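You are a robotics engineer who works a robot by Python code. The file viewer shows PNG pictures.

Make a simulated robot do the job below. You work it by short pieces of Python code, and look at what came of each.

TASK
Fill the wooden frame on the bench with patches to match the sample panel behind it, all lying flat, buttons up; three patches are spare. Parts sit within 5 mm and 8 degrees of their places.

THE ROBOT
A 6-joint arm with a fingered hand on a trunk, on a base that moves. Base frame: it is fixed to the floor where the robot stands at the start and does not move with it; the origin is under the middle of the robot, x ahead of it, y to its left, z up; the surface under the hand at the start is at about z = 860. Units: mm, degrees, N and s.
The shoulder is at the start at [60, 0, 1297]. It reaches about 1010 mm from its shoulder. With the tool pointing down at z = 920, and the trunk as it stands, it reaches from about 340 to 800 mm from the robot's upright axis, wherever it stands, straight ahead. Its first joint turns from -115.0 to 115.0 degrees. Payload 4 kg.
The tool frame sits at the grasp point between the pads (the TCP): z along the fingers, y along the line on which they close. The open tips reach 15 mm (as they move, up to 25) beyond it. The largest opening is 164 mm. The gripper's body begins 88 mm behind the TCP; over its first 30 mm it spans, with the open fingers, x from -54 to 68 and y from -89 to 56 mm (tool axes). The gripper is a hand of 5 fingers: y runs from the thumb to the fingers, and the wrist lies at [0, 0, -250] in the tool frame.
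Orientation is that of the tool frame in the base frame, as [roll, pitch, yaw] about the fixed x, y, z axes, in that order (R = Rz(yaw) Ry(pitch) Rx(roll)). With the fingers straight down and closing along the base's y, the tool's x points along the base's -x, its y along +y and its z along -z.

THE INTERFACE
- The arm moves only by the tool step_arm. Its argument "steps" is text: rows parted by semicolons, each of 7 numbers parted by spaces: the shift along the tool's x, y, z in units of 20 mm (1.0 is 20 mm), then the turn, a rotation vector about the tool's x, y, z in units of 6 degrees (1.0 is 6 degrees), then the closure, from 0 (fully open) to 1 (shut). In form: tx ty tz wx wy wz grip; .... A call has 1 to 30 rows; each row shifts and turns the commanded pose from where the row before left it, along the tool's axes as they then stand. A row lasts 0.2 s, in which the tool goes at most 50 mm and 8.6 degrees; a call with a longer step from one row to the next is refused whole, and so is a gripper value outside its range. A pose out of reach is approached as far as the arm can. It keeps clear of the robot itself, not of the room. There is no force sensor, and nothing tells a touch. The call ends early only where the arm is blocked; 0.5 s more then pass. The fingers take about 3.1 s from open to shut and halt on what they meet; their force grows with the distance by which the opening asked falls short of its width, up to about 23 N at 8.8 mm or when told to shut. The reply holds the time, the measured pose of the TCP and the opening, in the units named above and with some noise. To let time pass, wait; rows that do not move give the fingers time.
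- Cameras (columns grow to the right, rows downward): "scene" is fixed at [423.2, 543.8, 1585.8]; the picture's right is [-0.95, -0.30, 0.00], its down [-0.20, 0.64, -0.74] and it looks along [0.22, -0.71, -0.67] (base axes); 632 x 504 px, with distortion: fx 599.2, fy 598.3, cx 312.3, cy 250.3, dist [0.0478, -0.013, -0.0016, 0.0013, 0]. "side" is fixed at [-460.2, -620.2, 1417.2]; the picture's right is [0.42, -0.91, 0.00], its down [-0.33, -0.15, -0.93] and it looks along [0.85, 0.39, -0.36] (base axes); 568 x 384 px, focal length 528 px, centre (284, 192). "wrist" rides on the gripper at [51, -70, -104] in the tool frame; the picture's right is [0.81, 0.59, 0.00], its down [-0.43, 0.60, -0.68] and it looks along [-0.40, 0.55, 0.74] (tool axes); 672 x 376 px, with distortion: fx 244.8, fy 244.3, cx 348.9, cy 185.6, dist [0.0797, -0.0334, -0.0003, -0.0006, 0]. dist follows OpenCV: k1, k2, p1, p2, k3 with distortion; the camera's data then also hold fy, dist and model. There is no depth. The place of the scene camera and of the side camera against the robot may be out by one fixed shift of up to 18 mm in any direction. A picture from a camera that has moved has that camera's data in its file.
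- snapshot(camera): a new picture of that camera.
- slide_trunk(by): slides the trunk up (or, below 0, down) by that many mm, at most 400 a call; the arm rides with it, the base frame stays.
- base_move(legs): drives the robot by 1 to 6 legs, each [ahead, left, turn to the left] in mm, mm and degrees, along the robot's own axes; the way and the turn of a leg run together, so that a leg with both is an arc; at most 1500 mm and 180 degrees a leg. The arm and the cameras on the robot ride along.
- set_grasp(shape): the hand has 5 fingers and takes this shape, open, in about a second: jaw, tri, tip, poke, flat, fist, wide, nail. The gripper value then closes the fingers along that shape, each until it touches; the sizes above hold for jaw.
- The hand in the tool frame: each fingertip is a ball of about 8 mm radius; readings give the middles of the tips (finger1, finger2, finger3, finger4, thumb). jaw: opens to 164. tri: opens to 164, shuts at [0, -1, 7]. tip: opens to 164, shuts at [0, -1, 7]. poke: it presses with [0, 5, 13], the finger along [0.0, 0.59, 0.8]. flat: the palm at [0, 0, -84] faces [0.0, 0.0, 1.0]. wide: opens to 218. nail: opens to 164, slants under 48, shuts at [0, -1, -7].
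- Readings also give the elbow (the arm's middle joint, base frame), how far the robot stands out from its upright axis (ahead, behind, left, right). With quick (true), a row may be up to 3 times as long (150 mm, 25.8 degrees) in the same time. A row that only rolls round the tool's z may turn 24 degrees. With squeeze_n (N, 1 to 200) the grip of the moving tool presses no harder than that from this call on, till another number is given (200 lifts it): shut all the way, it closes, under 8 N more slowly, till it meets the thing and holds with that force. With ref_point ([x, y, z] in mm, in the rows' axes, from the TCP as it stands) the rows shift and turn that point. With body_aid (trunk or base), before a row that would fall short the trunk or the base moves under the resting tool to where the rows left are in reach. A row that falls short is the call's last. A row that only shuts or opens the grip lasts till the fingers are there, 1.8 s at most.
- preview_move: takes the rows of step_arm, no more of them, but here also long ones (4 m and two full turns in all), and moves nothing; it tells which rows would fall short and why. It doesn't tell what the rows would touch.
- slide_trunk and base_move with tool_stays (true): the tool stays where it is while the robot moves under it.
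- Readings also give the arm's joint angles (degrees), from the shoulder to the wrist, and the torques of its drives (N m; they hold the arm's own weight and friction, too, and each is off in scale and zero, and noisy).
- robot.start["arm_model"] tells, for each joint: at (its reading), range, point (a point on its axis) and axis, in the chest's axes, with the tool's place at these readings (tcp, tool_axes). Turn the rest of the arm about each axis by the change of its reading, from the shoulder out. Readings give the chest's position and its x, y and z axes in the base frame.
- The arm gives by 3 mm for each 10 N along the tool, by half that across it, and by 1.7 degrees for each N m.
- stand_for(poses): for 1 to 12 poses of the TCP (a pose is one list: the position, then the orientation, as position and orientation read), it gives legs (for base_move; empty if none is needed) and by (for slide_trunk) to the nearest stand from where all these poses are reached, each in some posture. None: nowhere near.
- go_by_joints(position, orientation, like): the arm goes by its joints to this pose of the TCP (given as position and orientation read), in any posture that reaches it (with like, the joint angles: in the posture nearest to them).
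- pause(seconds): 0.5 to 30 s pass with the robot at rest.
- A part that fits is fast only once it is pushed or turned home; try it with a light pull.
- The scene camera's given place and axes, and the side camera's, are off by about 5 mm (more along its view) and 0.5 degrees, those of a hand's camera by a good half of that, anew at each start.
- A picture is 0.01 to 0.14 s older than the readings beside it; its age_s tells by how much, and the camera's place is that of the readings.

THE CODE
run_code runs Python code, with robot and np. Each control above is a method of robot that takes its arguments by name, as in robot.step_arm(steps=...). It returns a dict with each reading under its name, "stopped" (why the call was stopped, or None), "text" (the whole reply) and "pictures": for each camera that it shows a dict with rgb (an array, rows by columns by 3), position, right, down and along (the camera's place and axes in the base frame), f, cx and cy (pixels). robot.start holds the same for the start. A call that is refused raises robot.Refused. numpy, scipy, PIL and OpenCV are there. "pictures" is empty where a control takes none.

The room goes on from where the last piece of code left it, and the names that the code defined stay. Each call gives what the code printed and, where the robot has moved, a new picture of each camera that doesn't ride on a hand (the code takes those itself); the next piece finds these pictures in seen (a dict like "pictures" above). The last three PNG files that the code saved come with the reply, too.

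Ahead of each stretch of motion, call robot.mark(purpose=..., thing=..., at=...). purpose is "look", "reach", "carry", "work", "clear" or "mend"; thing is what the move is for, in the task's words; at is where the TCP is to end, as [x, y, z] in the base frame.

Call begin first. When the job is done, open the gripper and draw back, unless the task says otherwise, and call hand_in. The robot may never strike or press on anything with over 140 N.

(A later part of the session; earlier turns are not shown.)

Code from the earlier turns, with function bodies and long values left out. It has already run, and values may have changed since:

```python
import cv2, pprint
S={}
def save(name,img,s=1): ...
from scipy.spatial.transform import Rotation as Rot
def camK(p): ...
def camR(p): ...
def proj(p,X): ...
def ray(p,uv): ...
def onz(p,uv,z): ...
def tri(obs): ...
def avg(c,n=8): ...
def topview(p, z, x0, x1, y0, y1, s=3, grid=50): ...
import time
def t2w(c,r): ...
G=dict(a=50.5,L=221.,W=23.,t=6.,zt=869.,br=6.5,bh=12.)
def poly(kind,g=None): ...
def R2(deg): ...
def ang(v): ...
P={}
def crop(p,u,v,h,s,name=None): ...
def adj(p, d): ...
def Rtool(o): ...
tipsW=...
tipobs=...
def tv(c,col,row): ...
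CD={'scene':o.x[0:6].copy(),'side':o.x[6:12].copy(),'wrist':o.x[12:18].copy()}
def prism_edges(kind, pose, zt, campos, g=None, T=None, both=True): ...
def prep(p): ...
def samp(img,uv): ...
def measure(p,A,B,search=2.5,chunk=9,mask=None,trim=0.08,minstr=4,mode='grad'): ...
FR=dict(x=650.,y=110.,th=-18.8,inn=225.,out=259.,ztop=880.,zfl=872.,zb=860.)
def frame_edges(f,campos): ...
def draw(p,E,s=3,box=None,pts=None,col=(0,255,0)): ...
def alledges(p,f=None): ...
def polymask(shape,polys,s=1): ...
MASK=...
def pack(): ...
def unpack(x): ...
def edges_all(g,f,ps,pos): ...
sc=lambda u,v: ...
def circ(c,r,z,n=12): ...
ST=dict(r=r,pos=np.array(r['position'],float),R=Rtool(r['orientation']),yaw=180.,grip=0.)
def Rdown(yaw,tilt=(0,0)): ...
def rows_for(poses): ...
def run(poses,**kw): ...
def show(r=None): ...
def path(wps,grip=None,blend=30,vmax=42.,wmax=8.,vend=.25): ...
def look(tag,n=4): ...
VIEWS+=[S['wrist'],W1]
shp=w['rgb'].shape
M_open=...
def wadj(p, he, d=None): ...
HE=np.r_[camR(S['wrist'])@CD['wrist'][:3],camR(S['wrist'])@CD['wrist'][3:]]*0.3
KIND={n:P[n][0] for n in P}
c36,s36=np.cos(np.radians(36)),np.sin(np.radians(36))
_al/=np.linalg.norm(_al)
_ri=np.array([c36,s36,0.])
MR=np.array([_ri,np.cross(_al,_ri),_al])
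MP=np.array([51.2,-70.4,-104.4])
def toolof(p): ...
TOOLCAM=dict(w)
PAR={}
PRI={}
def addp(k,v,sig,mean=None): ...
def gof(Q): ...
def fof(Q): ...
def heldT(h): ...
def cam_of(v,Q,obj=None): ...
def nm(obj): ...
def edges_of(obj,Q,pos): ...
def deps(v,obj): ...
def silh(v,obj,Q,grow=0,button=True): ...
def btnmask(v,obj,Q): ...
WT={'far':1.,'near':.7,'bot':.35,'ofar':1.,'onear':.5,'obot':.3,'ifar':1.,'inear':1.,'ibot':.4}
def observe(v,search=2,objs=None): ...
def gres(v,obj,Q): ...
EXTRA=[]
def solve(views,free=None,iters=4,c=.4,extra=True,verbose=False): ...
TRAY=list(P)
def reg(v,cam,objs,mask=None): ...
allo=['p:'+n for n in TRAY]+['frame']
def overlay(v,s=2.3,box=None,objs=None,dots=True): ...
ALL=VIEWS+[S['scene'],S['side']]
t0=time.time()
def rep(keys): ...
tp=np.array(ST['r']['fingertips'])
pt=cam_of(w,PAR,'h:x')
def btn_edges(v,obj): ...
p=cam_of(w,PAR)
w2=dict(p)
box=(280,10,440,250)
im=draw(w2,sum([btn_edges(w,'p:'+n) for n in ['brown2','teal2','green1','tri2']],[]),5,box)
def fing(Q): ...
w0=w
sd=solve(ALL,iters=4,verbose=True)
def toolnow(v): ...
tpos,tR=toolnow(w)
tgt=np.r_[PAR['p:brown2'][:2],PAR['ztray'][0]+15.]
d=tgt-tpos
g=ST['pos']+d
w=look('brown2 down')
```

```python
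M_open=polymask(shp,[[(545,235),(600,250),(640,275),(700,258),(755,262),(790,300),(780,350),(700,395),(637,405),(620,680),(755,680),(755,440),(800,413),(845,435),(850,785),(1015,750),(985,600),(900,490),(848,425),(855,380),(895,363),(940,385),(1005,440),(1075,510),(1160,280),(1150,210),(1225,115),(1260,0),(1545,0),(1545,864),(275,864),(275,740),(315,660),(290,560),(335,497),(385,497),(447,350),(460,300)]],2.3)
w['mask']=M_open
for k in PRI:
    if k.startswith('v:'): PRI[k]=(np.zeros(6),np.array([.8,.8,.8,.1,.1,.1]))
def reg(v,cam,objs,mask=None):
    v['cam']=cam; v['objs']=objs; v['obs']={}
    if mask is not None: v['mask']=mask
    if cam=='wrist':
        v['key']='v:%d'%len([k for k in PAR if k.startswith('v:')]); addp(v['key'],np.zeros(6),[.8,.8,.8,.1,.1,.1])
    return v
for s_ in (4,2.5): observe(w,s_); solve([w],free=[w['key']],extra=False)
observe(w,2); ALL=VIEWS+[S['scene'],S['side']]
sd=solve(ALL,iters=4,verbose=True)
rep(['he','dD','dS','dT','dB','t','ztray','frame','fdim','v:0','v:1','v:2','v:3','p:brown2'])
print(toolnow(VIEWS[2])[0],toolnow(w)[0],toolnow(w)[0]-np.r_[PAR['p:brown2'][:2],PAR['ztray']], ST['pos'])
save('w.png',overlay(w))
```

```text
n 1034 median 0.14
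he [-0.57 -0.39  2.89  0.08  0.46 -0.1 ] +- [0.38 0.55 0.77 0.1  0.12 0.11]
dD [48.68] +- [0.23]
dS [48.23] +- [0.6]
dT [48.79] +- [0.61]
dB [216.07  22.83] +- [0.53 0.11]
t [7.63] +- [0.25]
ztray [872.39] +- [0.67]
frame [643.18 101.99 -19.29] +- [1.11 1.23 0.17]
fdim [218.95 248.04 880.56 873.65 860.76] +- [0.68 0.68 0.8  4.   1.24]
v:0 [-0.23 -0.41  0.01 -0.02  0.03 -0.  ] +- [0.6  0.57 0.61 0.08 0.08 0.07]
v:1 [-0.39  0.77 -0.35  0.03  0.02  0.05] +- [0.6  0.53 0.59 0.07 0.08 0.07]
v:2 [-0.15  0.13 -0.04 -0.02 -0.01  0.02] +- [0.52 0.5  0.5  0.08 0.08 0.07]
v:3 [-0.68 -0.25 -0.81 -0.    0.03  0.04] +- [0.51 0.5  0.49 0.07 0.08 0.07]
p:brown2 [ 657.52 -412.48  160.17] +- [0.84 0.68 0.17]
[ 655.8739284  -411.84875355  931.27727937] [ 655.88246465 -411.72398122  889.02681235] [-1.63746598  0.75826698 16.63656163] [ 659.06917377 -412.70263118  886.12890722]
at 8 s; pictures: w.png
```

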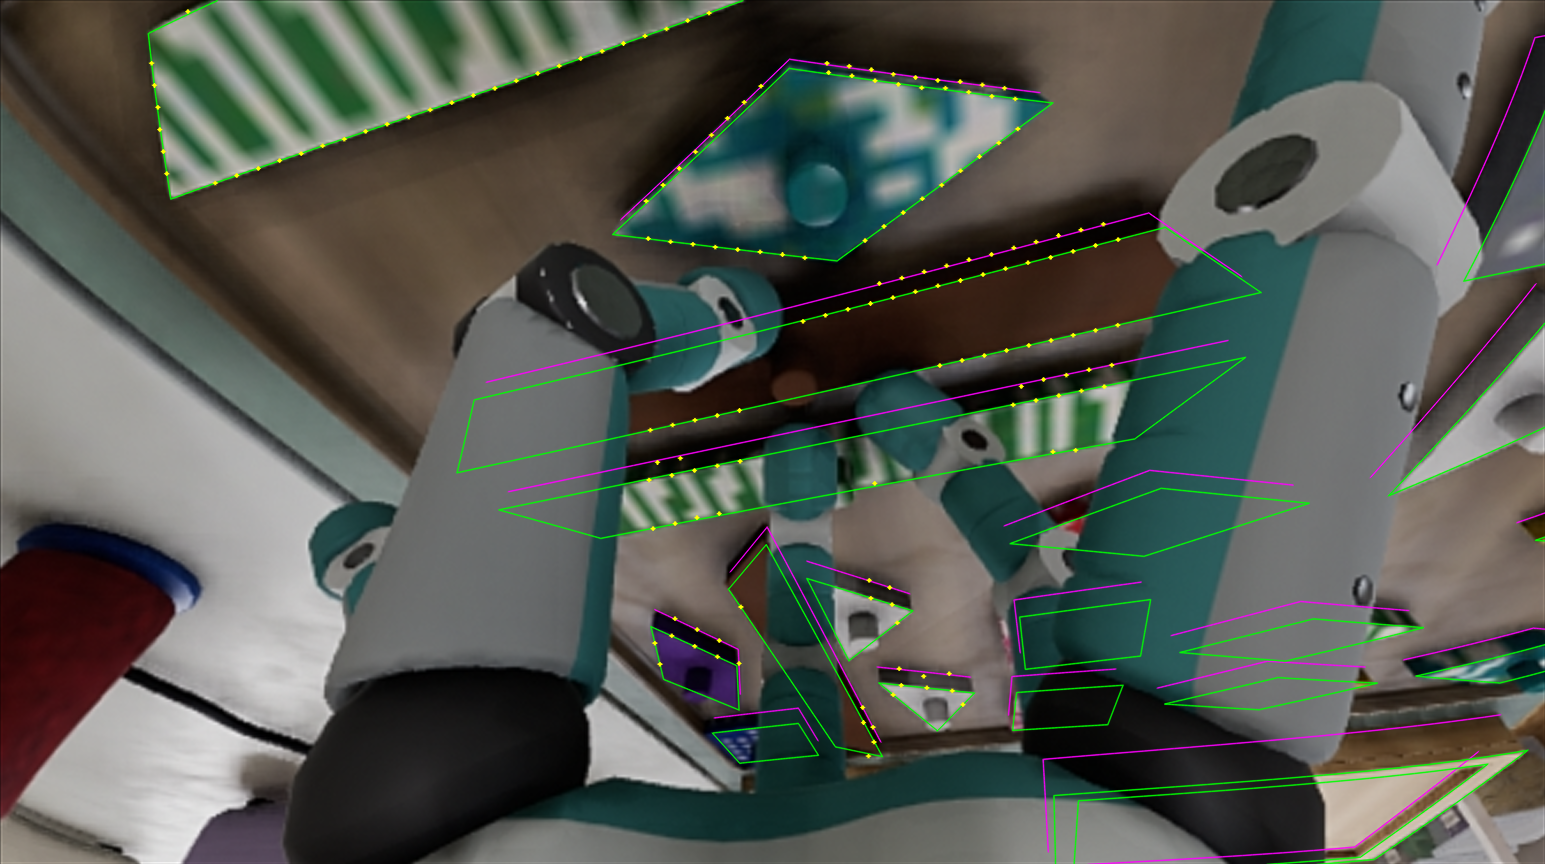

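```python
print(ST['r']['joint torques'])
g=ST['pos']+[1.5,-.7,-1.5]
run([[*g,180,.82],[*g,180,.82],[*g,180,1.]],squeeze_n=10); show(); print(ST['r']['text'])
w=look('brown2 grip'); reg(w,'wrist',[o for o in allo if o!='p:brown2'],M_open)
save('w.png',overlay(w,objs=['p:brown2','p:teal2']))
```

```text
[0.56, -23.28, -0.41, -6.57, -0.03, -0.38, 0.06]
t 9.9 pos [658.8, -413.2, 889.1] err [-1.8  0.2  4.5] rot err [ 0.2  0.3 -0. ] w 9.6 J [34.5, 65.1, 0.0, 71.9, 0.1, 43.1, -124.6]
time: 9.9
position: [658.8, -413.2, 889.1]
orientation: [179.8, -0.3, 180.0]
width: 9.6
shape: tri
fingertips: [[108.0, -35.3, -6.6], [6.7, 9.7, 6.6], [-7.2, 9.4, 7.1], [-108.7, -35.0, -7.8], [0.2, -14.5, 7.0]]
joint angles: [34.5, 65.1, 0.0, 71.9, 0.1, 43.1, -124.6]
joint torques: [1.26, -22.26, 0.07, -6.02, -0.2, -0.87, 0.06]
elbow: [409.0, -239.8, 1408.2]
joints allow a turn about the tool's z of: [290.0, -40.0]
trunk travel left (down, up): [-825.0, 165.0]
robot x, y, heading: [71.6, -48.8, -0.2]
stands out: [710.0, 347.0, 316.0, 458.0]
chest position: [71.8, -51.0, 1295.8]
chest axes: [[1.0, 0.0002, -0.0013], [-0.0002, 1.0, 0.0], [0.0013, 0.0, 1.0]]
at 10 s; pictures: scene, side, w.png
```

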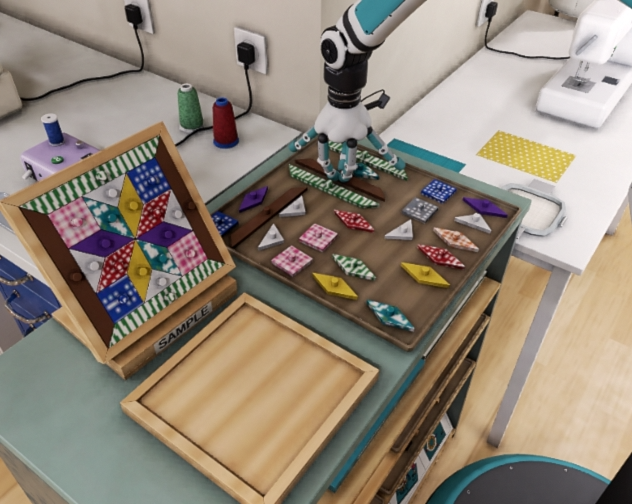

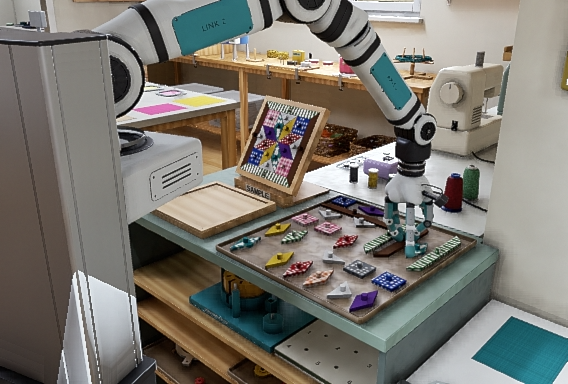

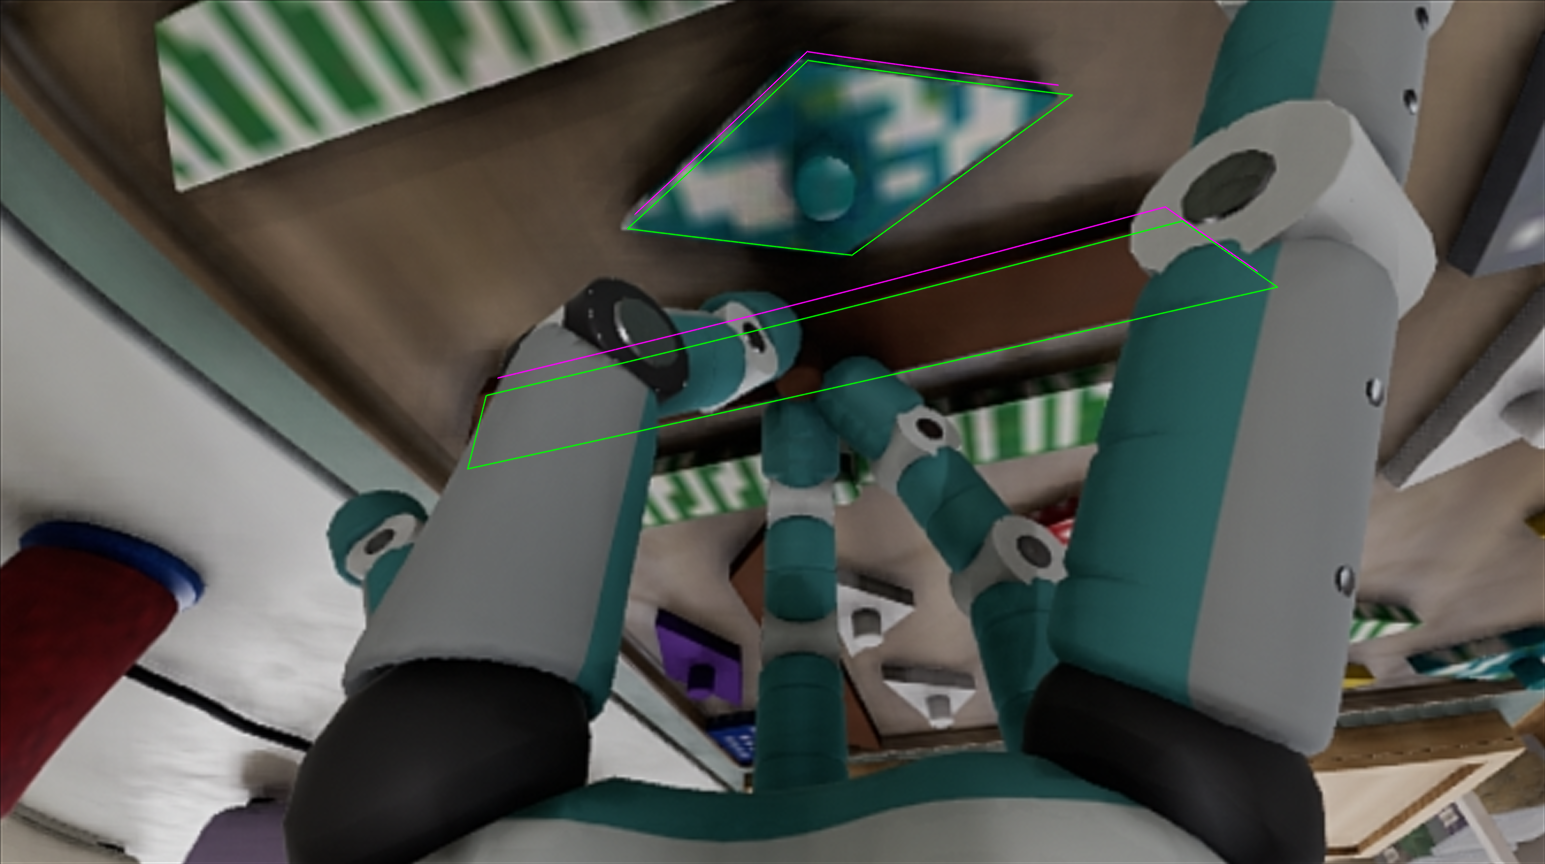

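```python
for v in VIEWS: print(v['tag'],v['read']['joint angles'],v['read']['joint torques'],v['read']['chest position'])
M_shut=polymask(shp,[[(590,270),(640,280),(680,300),(730,285),(785,290),(808,330),(800,365),(830,355),(870,348),(925,385),(965,430),(1010,500),(1065,540),(1125,310),(1122,220),(1190,135),(1212,0),(1545,0),(1545,30),(1445,270),(1400,330),(1350,740),(1335,864),(275,864),(275,740),(335,670),(360,590),(320,550),(330,495),(380,482),(432,500),(480,385),(520,325)],
  ],2.3)
def cutout(m,polys,s):
    m=m.copy()
    for q in polys: cv2.fillPoly(m,[np.round(np.array(q)/s).astype(np.int32)],0)
    return m
M_shut=cutout(M_shut,[[(668,422),(720,418),(756,400),(754,640),(752,780),(598,770),(620,690)],[(846,455),(885,495),(940,570),(965,630),(1010,745),(856,770),(845,600)]],2.3)
w['mask']=M_shut
for s_ in (5,2.5): observe(w,s_); solve([w],free=[w['key']],extra=False)
observe(w,2); solve([w],free=[w['key']],extra=False)
print(PAR[w['key']]); tpos,tR=toolnow(w); print(tpos,tpos-np.r_[PAR['p:brown2'][:2],PAR['ztray']],np.degrees(Rot.from_matrix(tR@ST['R'].T).as_rotvec()))
for v in VIEWS[2:4]: print(np.degrees(Rot.from_matrix(toolnow(v)[1]@ST['R'].T).as_rotvec()))
am=robot.start['arm_model']
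def fk(q,chest,axes):
    T=np.eye(4)
    for i in range(7):
        ax=np.array(am['axis'][i],float)
        if np.linalg.norm(ax)<.5: continue
        Rm=Rot.from_rotvec(ax/np.linalg.norm(ax)*np.radians(q[i]-am['at'][i])).as_matrix(); pt=np.array(am['point'][i]); A=np.eye(4); A[:3,:3]=Rm; A[:3,3]=pt-Rm@pt; T=T@A
    return np.array(chest)+np.array(axes).T@(T@np.r_[am['tcp'],1])[:3]
for v in VIEWS: rr=v['read']; print(np.round(fk(rr['joint angles'],rr['chest position'],rr['chest axes']),1),rr['position'])
sc_=avg('side',4); u,v_=proj(adj(sc_,PAR['side']),[657,-412,890])
sn=avg('scene',4); u2,v2=proj(adj(sn,PAR['scene']),[657,-412,890])
save('a.png',np.hstack([crop(sc_,u,v_,40,9),crop(sn,u2,v2,40,9)]))
```

```text
start [33.7, 16.0, 0.0, 114.6, 0.0, 49.5, -123.7] [0.34, -14.79, -0.05, -7.65, -0.02, -0.08, 0.15] [0.9, -1.3, 1297.6]
base [33.7, 16.0, 0.0, 114.5, -0.1, 49.5, -123.7] [0.28, -15.34, -0.04, -7.69, 0.02, -0.03, 0.1] [72.0, -51.4, 1295.8]
brown2 hover [34.5, 59.7, 0.0, 75.3, 0.0, 45.0, -124.5] [0.28, -24.37, 0.09, -6.73, -0.02, 0.02, 0.15] [72.5, -51.8, 1295.8]
brown2 down [34.5, 64.8, 0.0, 72.7, 0.0, 42.6, -124.5] [0.56, -23.28, -0.41, -6.57, -0.03, -0.38, 0.06] [72.4, -51.7, 1295.8]
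brown2 grip [34.5, 65.1, 0.0, 71.9, 0.1, 43.1, -124.6] [1.26, -22.26, 0.07, -6.02, -0.2, -0.87, 0.06] [71.8, -51.0, 1295.8]
[-1.53247515  0.7124401  -0.09743567  0.07622216 -0.04715476  0.03405619]
[ 657.69414567 -411.89192914  889.55337563] [ 0.17421503  0.59031906 17.16312492] [0.24830344 0.06205217 0.04902365]
[0.11240053 0.13845148 0.02313611]
[0.12260306 0.13133708 0.00011848]
[ 447.8 -260.1 1142.8] [448.7, -258.2, 1141.0]
[ 519.4 -310.9 1141.3] [520.0, -310.2, 1140.5]
[ 656.5 -412.7  931.5] [657.9, -412.4, 931.6]
[ 656.  -412.3  888.7] [657.8, -411.8, 888.7]
[ 658.2 -413.2  890.1] [658.8, -413.2, 889.1]
at 10 s; pictures: a.png
```

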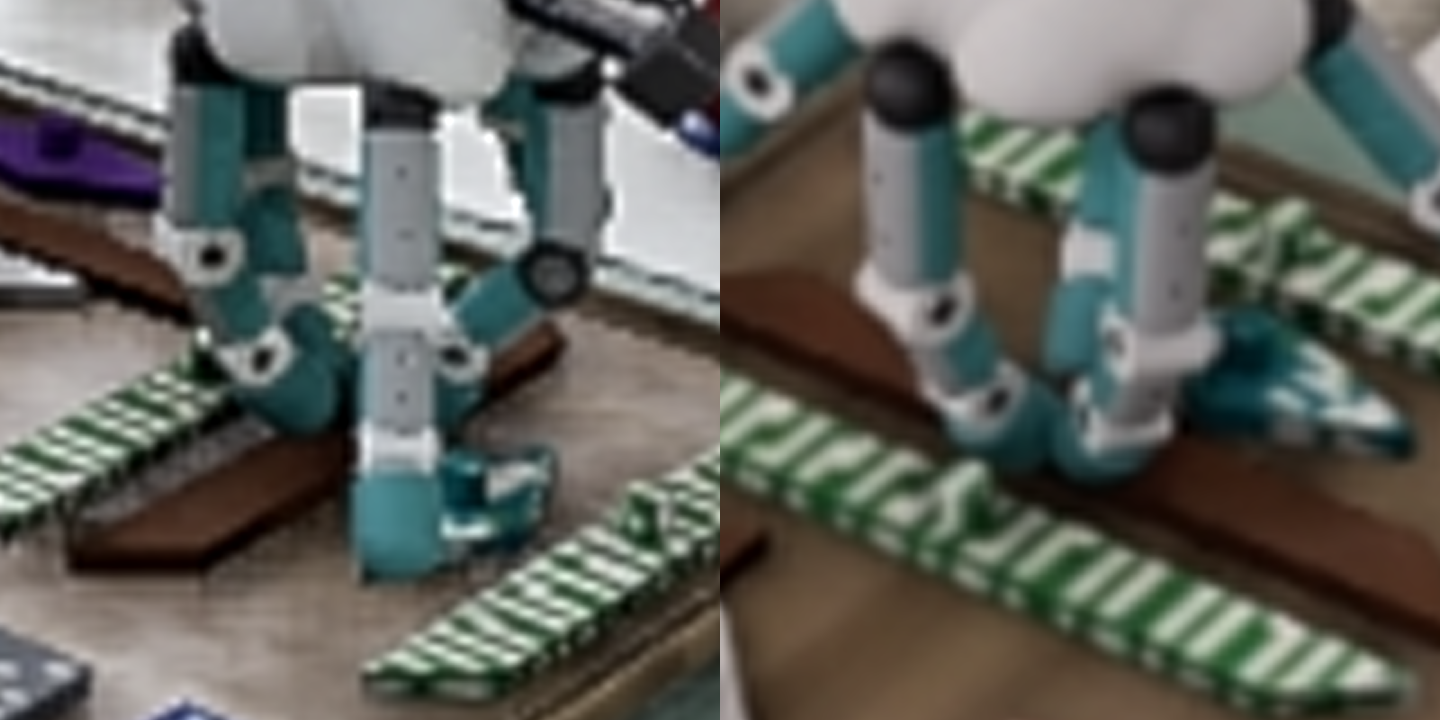

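```python
sTL,sTR,sBR,sBL=[np.array(a) for a in [(954,90.7,1115),(859,-135.7,1113.5),(745.5,-88,902),(839,134.6,903.5)]]
ex=(sTR-sTL+sBR-sBL); ex/=np.linalg.norm(ex); ey=(sTL-sBL+sTR-sBR); ey-=ex*(ex@ey); ey/=np.linalg.norm(ey); ez=np.cross(ex,ey)
cen=(sTL+sTR+sBR+sBL)/4; print(ez)
fw=np.array([-ez[0],-ez[1],0]); fw/=np.linalg.norm(fw); up=np.array([0,0,1.]); bm=(sBR+sBL)/2
BOX=[(cen-ez*11,np.array([ex,ey,ez]),np.array([124,124,12.])),(cen+ez*5,np.array([ex,ey,ez]),np.array([103,103,6.])),
     (np.r_[bm[:2],876]+fw*12,np.array([ex,fw,up]),np.array([124,24,18.])),
     (np.r_[bm[:2],980]+fw*110,np.array([ex,fw,up]),np.array([60,20,100.])),
     (np.array([930,-480,910.]),np.eye(3),np.array([28,28,50.])),(np.array([880,-690,1100.]),np.eye(3),np.array([100,100,400.]))]
HS=[((0,0,3),24),((0,0,-42),62),((0,0,-105),66),((51,-70,-106),28),((40,-55,-140),28),((0,0,-180),48),((0,0,-250),60)]
for sx in(1,-1):
    for t in np.linspace(0,1,6): HS.append((np.array([sx*43,-14,-90])*(1-t)+np.array([sx*113,-37,-8])*t,14))
HC=np.array([h[0] for h in HS],float); HR=np.array([h[1] for h in HS],float)
def clearance(poses,held=None):
    C,Rr=HC,HR
    if held is not None:
        kind,h=held; T=heldT(h); V=poly(kind,gof(PAR)); Q=np.concatenate([V[i]+(V[(i+1)%len(V)]-V[i])*np.linspace(0,1,8)[:,None] for i in range(len(V))])
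        C=np.r_[C,np.c_[Q,np.full(len(Q),-4)]@T[:3,:3].T+T[:3,3]]; Rr=np.r_[Rr,np.full(len(Q),4)]
    best=(1e9,)
    ps=np.array([q[:4] for q in poses],float)
    if len(ps)>1: ps=np.concatenate([ps,(ps[1:]+ps[:-1])/2])
    for i,q in enumerate(ps):
        X=C@Rdown(q[3]).T+q[:3]
        for j,(c,A,hs) in enumerate(BOX):
            d=np.linalg.norm(np.maximum(np.abs((X-c)@A.T)-hs,0),axis=1)-Rr; k=d.argmin()
            if d[k]<best[0]: best=(round(float(d[k]),1),'box',j,'sphere',int(k),np.round(q))
    return best
def held_init(name,v):
    pos,R=toolnow(v); pp=PAR['p:'+name]; ax=R.T@np.r_[R2(pp[2])@[1,0],0]; c=R.T@(np.r_[pp[:2],PAR['ztray'][0]]-pos)
    return np.r_[c,np.degrees(np.arctan2(-ax[1],ax[0])),0,0]
h0=held_init('brown2',w); print(h0)
def f2b(X,Y,th=0):
    f=PAR['frame']; return np.r_[f[:2]+R2(f[2])@[X,Y],f[2]+th]
print(f2b(0,97,180))
tg=f2b(0,94,180)
pl=path([[655,-410,955,180],[585,-110,965,180],[tg[0],tg[1],955,180.5],[tg[0],tg[1],925,180.5]],blend=25)
print(len(pl),clearance(pl,('B',h0))); print(np.round(pl,0)[:,:4])
```

```text
[-0.79811968  0.33170749  0.50296632]
[  0.15616531  -0.6645524   17.16058469 -19.88224558   0.           0.        ]
[675.22867822 193.5433063  160.70959048]
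20 (36.1, 'box', 1, 'sphere', 18, array([609., -30., 962., 180.]))
[[ 660. -413.  895.  180.]
 [ 658. -412.  917.  180.]
 [ 654. -401.  947.  180.]
 [ 644. -364.  956.  180.]
 [ 635. -324.  958.  180.]
 [ 626. -285.  959.  180.]
 [ 617. -246.  960.  180.]
 [ 608. -207.  962.  180.]
 [ 598. -168.  963.  180.]
 [ 590. -128.  964.  180.]
 [ 593.  -88.  964.  180.]
 [ 603.  -49.  963.  180.]
 [ 614.  -11.  962.  180.]
 [ 626.   28.  960.  180.]
 [ 637.   67.  959.  180.]
 [ 649.  105.  958.  180.]
 [ 660.  144.  957.  180.]
 [ 670.  176.  950.  180.]
 [ 674.  190.  935.  180.]
 [ 674.  191.  925.  180.]]
at 10 s; pictures: none, as the robot has not moved
```

```python
robot.mark(purpose='carry',thing='brown border patch',at=[*f2b(0,97.5)[:2],898])
run(pl); show(); print(ST['r']['fingertips'],ST['r']['joint torques'])
TRAY.remove('brown2')
addp('h:brown2',h0,[.7,.7,.7,3,1.5,1.5])
w=look('brown2 over'); reg(w,'wrist',['h:brown2','frame'],M_shut)
save('w.png',overlay(w))
save('w2.png',w['rgb'],2.3)
```

```text
t 14.9 pos [674.2, 191.3, 927.3] err [-0.   0.6  2.3] rot err [0.1 0.1 0.1] w 8.8 J [-23.7, 54.5, 0.0, 86.8, 0.4, 38.5, -67.0]
[[89.7, -28.7, 5.5], [7.3, 7.3, 6.4], [-6.3, 7.4, 5.5], [-89.5, -29.5, 4.8], [-0.2, -13.6, 5.4]] [0.3, -23.18, 0.01, -6.0, 0.04, -0.08, 0.06]
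at 15 s; pictures: scene, side, w.png, w2.png
```

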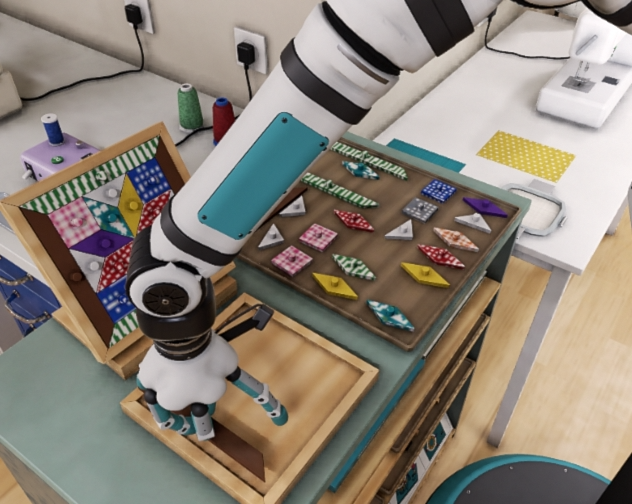

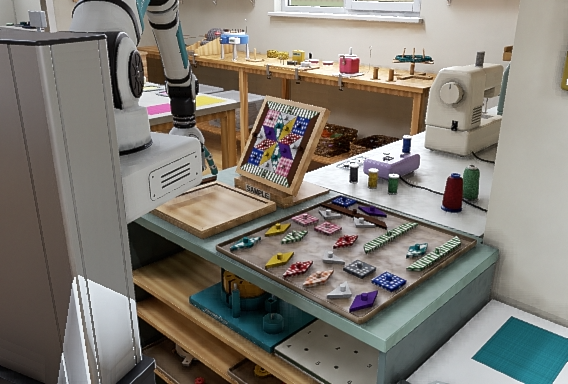

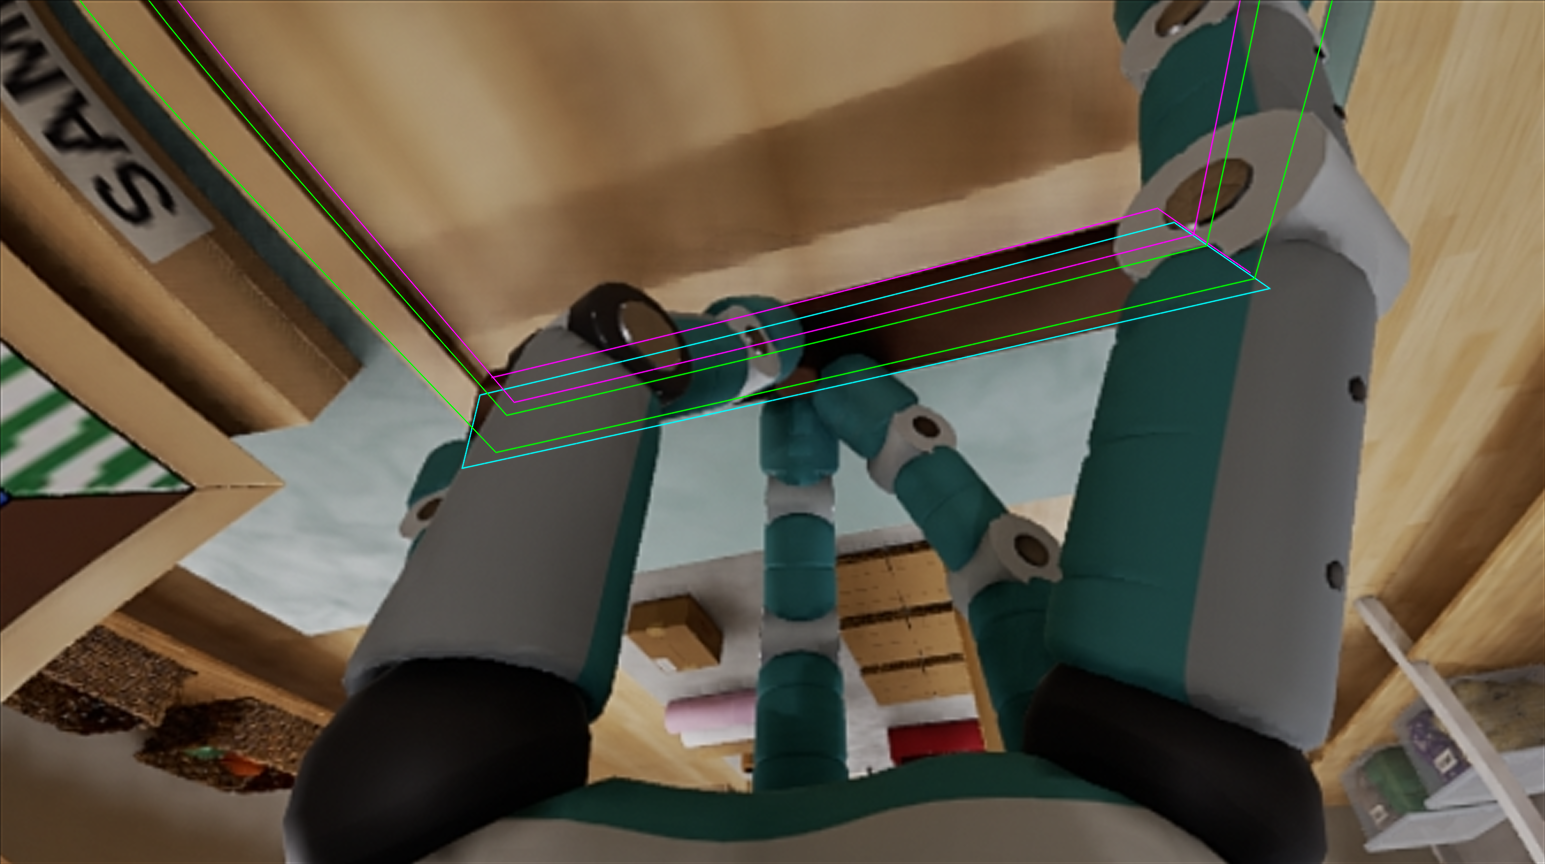

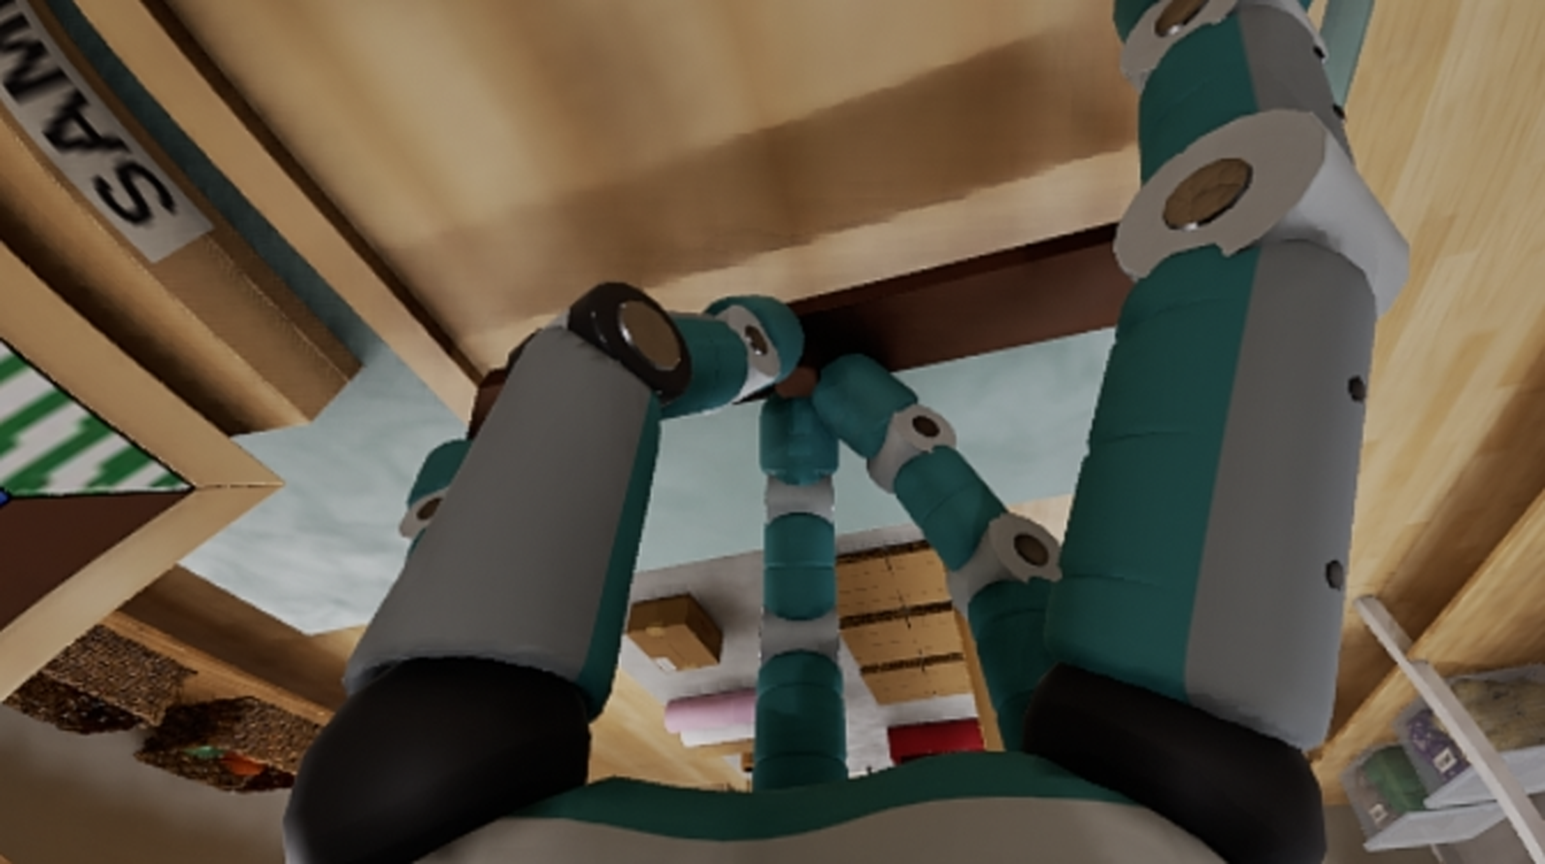

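```python
def cam_of(v,Q,obj=None):
    held=obj is not None and obj.startswith('h:')
    if v['cam']!='wrist':
        p=adj(v,Q[v['cam']])
        if held:
            tv_=v['tool']; pos,R=toolof(adj(tv_,Q[tv_['key']])); M=camR(p)@R
            p['position']=R.T@(p['position']-pos); p['right'],p['down'],p['along']=M
        return p
    if held:
        q=dict(v); q.update({k:TOOLCAM[k] for k in('position','right','down','along')}); return wadj(q,Q['he'])
    return wadj(v,Q['he'],Q[v['key']])
def deps(v,obj):
    if v['cam']!='wrist': d=[v['cam']]+([v['tool']['key']] if obj.startswith('h:') else [])
    else: d=['he'] if obj.startswith('h:') else ['he',v['key']]
    if obj=='frame': return d+['frame','fdim']
    return d+[obj,'d'+KIND[nm(obj)],'t']+({'p':['ztray'],'q':['zplaced'],'h':[]}[obj[0]])
def armmask(v,r,grow=2):
    # rough mask of hand and arm in a fixed camera
    p=adj(v,PAR[v['cam']]); m=np.zeros(v['rgb'].shape[:2],np.float32); R=Rtool(r['orientation']); pos=np.array(r['position']); tp=np.array(r['fingertips'])
    sp=[((0,0,-110),58),((0,0,-140),50),((0,0,-180),44),((0,0,-215),46),((0,0,-250),58),((51,-70,-106),24),((40,-60,-125),20),((28,-45,-145),20)]
    for t in tp:
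        a=t[:2]/np.linalg.norm(t[:2]); base=np.r_[a*45,-90]; kn=np.r_[a*52,-35] if np.linalg.norm(t[:2])<50 else (base+t)/2+np.r_[a*6,0]
        for s in np.linspace(0,1,6): sp+=[(base*(1-s)+kn*s,15),(kn*(1-s)+t*s,15-3*s)]
    sp=[(pos+R@np.array(c,float),rr) for c,rr in sp]
    wr=pos+R@[0,0,-250]; el=np.array(r['elbow'])
    sp+=[(wr+(el-wr)*s,56+10*s) for s in np.linspace(0,1,14)]
    for c,rr in sp:
        uv=proj(p,c); d=(c-p['position'])@p['along']; k=np.linalg.norm(c-p['position'])/d
        if abs(uv).max()<3000: cv2.circle(m,tuple(np.round(uv).astype(int)),int(rr*p['f']/d*k+grow),1,-1)
    return m
def scene_view(objs,tool=None,n=6):
    v=avg('scene',n); reg(v,'scene',objs); v['tool']=tool; v['mask']=np.maximum(MASK['scene'],armmask(v,ST['r'])); v['tag']='scene'; return v
M_shut2=np.maximum(M_shut,polymask(shp,[[(1105,0),(1330,0),(1420,260),(1385,330),(1340,760),(1050,700),(1105,320),(1105,230),(1130,170)],[(395,500),(420,440),(470,430),(440,540)]],2.3))
M_shut2=cutout(M_shut2,[[(455,420),(478,372),(505,358),(510,375),(470,440)]],2.3)
w['mask']=M_shut2
sv=scene_view(['h:brown2','frame'],w)
for s_ in (4,2.5,2):
    observe(w,s_); observe(sv,min(s_,2.5)); solve([w,sv],free=[w['key'],'h:brown2'],extra=False)
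FIX=[S['scene'],S['side'],sv]
sd=solve(VIEWS+FIX,iters=4,verbose=True)
rep(['he','scene','dB','t','ztray','frame','fdim',w['key'],'h:brown2'])
save('w.png',overlay(w)); im=overlay(sv,5,(110,285,390,504)); save('s.png',im)
```

```text
n 1361 median 0.12
he [-0.37 -0.63  3.15 -0.01  0.4  -0.08] +- [0.31 0.43 0.66 0.07 0.09 0.08]
scene [  8.37 -11.21 -17.83   0.31   0.29  -0.31] +- [1.61 1.48 1.58 0.08 0.07 0.1 ]
dB [216.13  22.83] +- [0.5 0.1]
t [7.66] +- [0.2]
ztray [871.93] +- [0.52]
frame [644.71 103.29 -19.38] +- [0.72 0.84 0.12]
fdim [219.81 248.69 880.03 874.27 860.19] +- [0.44 0.47 0.6  0.68 1.  ]
v:5 [-0.42 -0.18 -0.02  0.01  0.01 -0.01] +- [0.72 0.73 0.69 0.09 0.09 0.09]
h:brown2 [  0.27  -1.12  17.16 -20.44   0.42   1.08] +- [0.63 0.46 0.56 0.37 0.7  0.68]
at 15 s; pictures: w.png, s.png
```

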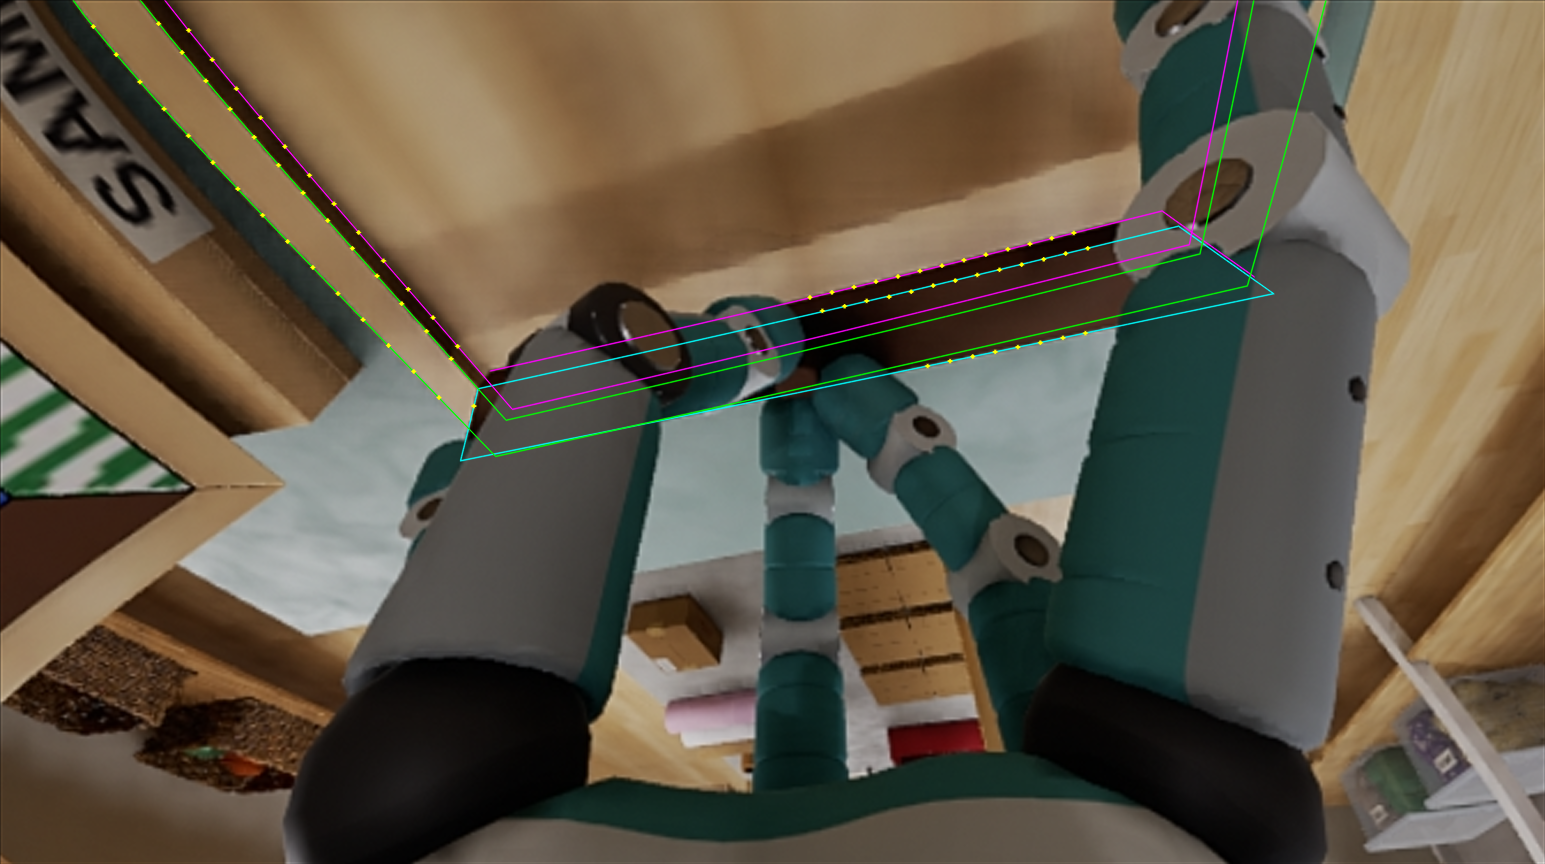

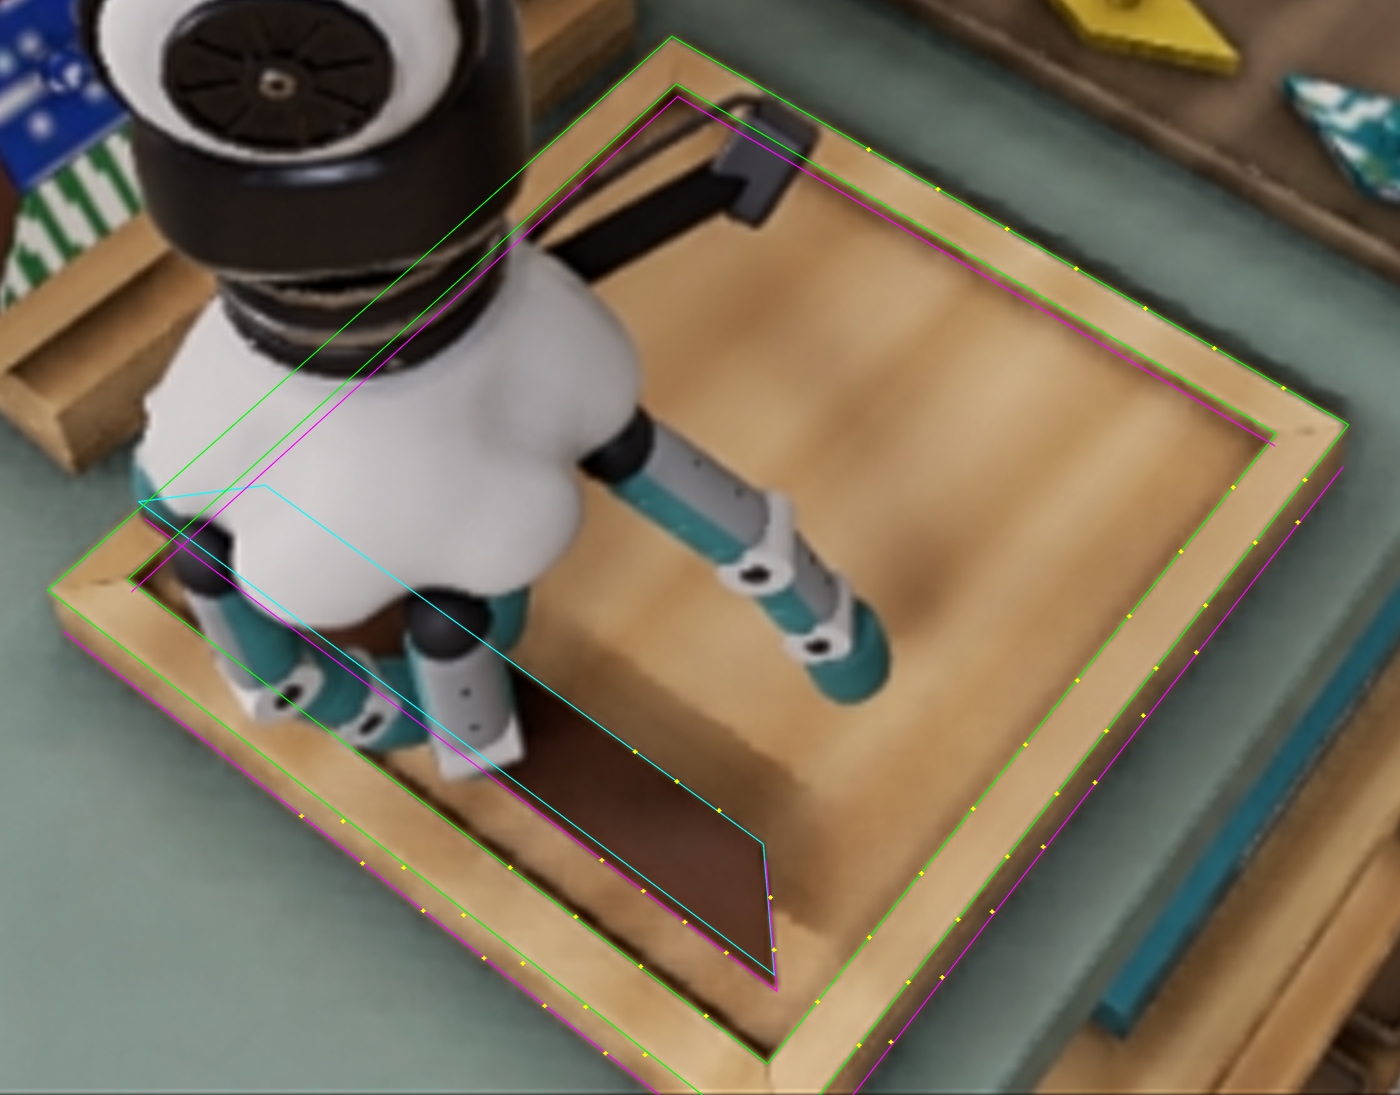

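```python
def held_world(v,obj):
    pos,R=toolnow(v); T=heldT(PAR[obj]); c=pos+R@T[:3,3]; A=R@T[:3,:3]
    return c,ang(A[:,0]),A
def wrap(a,m=360): return (a+m/2)%m-m/2
def inframe(c,th):
    f=PAR['frame']; return np.r_[R2(-f[2])@(np.array(c[:2])-f[:2]),wrap(th-f[2])]
SYM={'D':180,'S':90,'T':360,'B':360}
def status(v,obj):
    c,th,A=held_world(v,obj); V=np.c_[poly(KIND[nm(obj)],gof(PAR)),np.full(len(poly(KIND[nm(obj)])),-PAR['t'][0])]@A.T+c
    print(obj,'in frame',np.round(inframe(c,th),2),'corner bottoms over floor',np.round(V[:,2]-PAR['fdim'][3],1),'tool-cmd',np.round(toolnow(v)[0]-ST['pos'],1))
def cmd_for(v,obj,goal,hbot):
    # commanded x,y,z,yaw that puts the held patch at goal (frame X,Y,turn) with its underside hbot over the frame's floor
    c,th,A=held_world(v,obj); pos,R=toolnow(v); g=f2b(*goal); dth=wrap(g[2]-th,SYM[KIND[nm(obj)]])
    newpos=np.r_[g[:2]-R2(dth)@(c-pos)[:2],PAR['fdim'][3]+PAR['t'][0]+hbot+(pos-c)[2]]
    return np.r_[v['cmd'][0]+newpos-pos,v['yaw']+dth]
w['yaw']=ST['yaw']
def look(tag,n=4):
    p=avg('wrist',n); p['tag']=tag; p['read']=ST['r']; p['cmd']=(ST['pos'].copy(),ST['R'].copy()); p['yaw']=ST['yaw']; VIEWS.append(p); return p
status(w,'h:brown2')
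YB=PAR['fdim'][0]/2-PAR['dB'][1]/2; print(YB)
g=cmd_for(w,'h:brown2',(0,YB-3,180),9.5); print(g,ST['pos'])
run(path([g],vmax=9,vend=.5)); show(); print(ST['r']['fingertips'],ST['r']['joint torques'])
wprev=w
w=look('brown2 low'); reg(w,'wrist',['h:brown2','frame'],M_shut2)
sv=scene_view(['h:brown2','frame'],w); FIX.append(sv)
for s_ in (4,2.5,2):
    observe(w,s_); observe(sv,min(s_,2.5)); solve([w,sv],free=[w['key']],extra=False)
sd=solve(VIEWS+FIX,iters=4,verbose=True)
rep(['he','scene','dB','t','ztray','frame','fdim',w['key'],'h:brown2']); status(wprev,'h:brown2'); status(w,'h:brown2')
save('w.png',overlay(w)); im=overlay(sv,5,(110,285,390,504)); save('s.png',im)
```

```text
h:brown2 in frame [ -1.    91.15 179.44] corner bottoms over floor [29.9 29.7 26.6 26. ] tool-cmd [ 0.  -0.1  2.1]
98.49007085464288
[676.60888024 194.47263757 906.45725572 181.06132155] [674.23760899 190.71173752 925.        ]
t 16.2 pos [676.7, 195.0, 907.1] err [0.1 0.5 0.6] rot err [-0.    0.1  -0.16] w 8.8 J [-24.0, 57.2, 0.0, 85.1, 0.3, 37.6, -67.2]
[[89.7, -28.7, 5.5], [7.3, 7.3, 6.4], [-6.3, 7.4, 5.5], [-89.5, -29.5, 4.8], [-0.2, -13.6, 5.4]] [0.5, -23.43, 0.16, -6.35, 0.05, 0.06, 0.09]
n 1491 median 0.12
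he [-0.32 -0.65  3.27 -0.02  0.39 -0.06] +- [0.3  0.42 0.64 0.07 0.09 0.08]
scene [  8.62 -11.91 -18.13   0.32   0.29  -0.32] +- [1.47 1.24 1.48 0.07 0.07 0.09]
dB [216.09  22.82] +- [0.5 0.1]
t [7.64] +- [0.19]
ztray [871.96] +- [0.5]
frame [644.74 102.88 -19.4 ] +- [0.64 0.67 0.1 ]
fdim [219.68 248.55 880.01 874.22 860.32] +- [0.38 0.43 0.58 0.62 0.95]
v:6 [-0.08  0.45  0.05  0.04  0.   -0.  ] +- [0.65 0.59 0.56 0.08 0.09 0.09]
h:brown2 [  0.25  -1.19  17.07 -20.37   0.47   1.24] +- [0.62 0.45 0.52 0.33 0.58 0.56]
h:brown2 in frame [ -1.07  91.33 179.52] corner bottoms over floor [30.4 30.1 26.7 26. ] tool-cmd [-2.3 -4.  20.8]
h:brown2 in frame [ -1.73  94.67 179.99] corner bottoms over floor [10.9 10.8  7.5  6.7] tool-cmd [-1.8 -0.6  1.4]
at 16 s; pictures: scene, side, w.png, s.png
```

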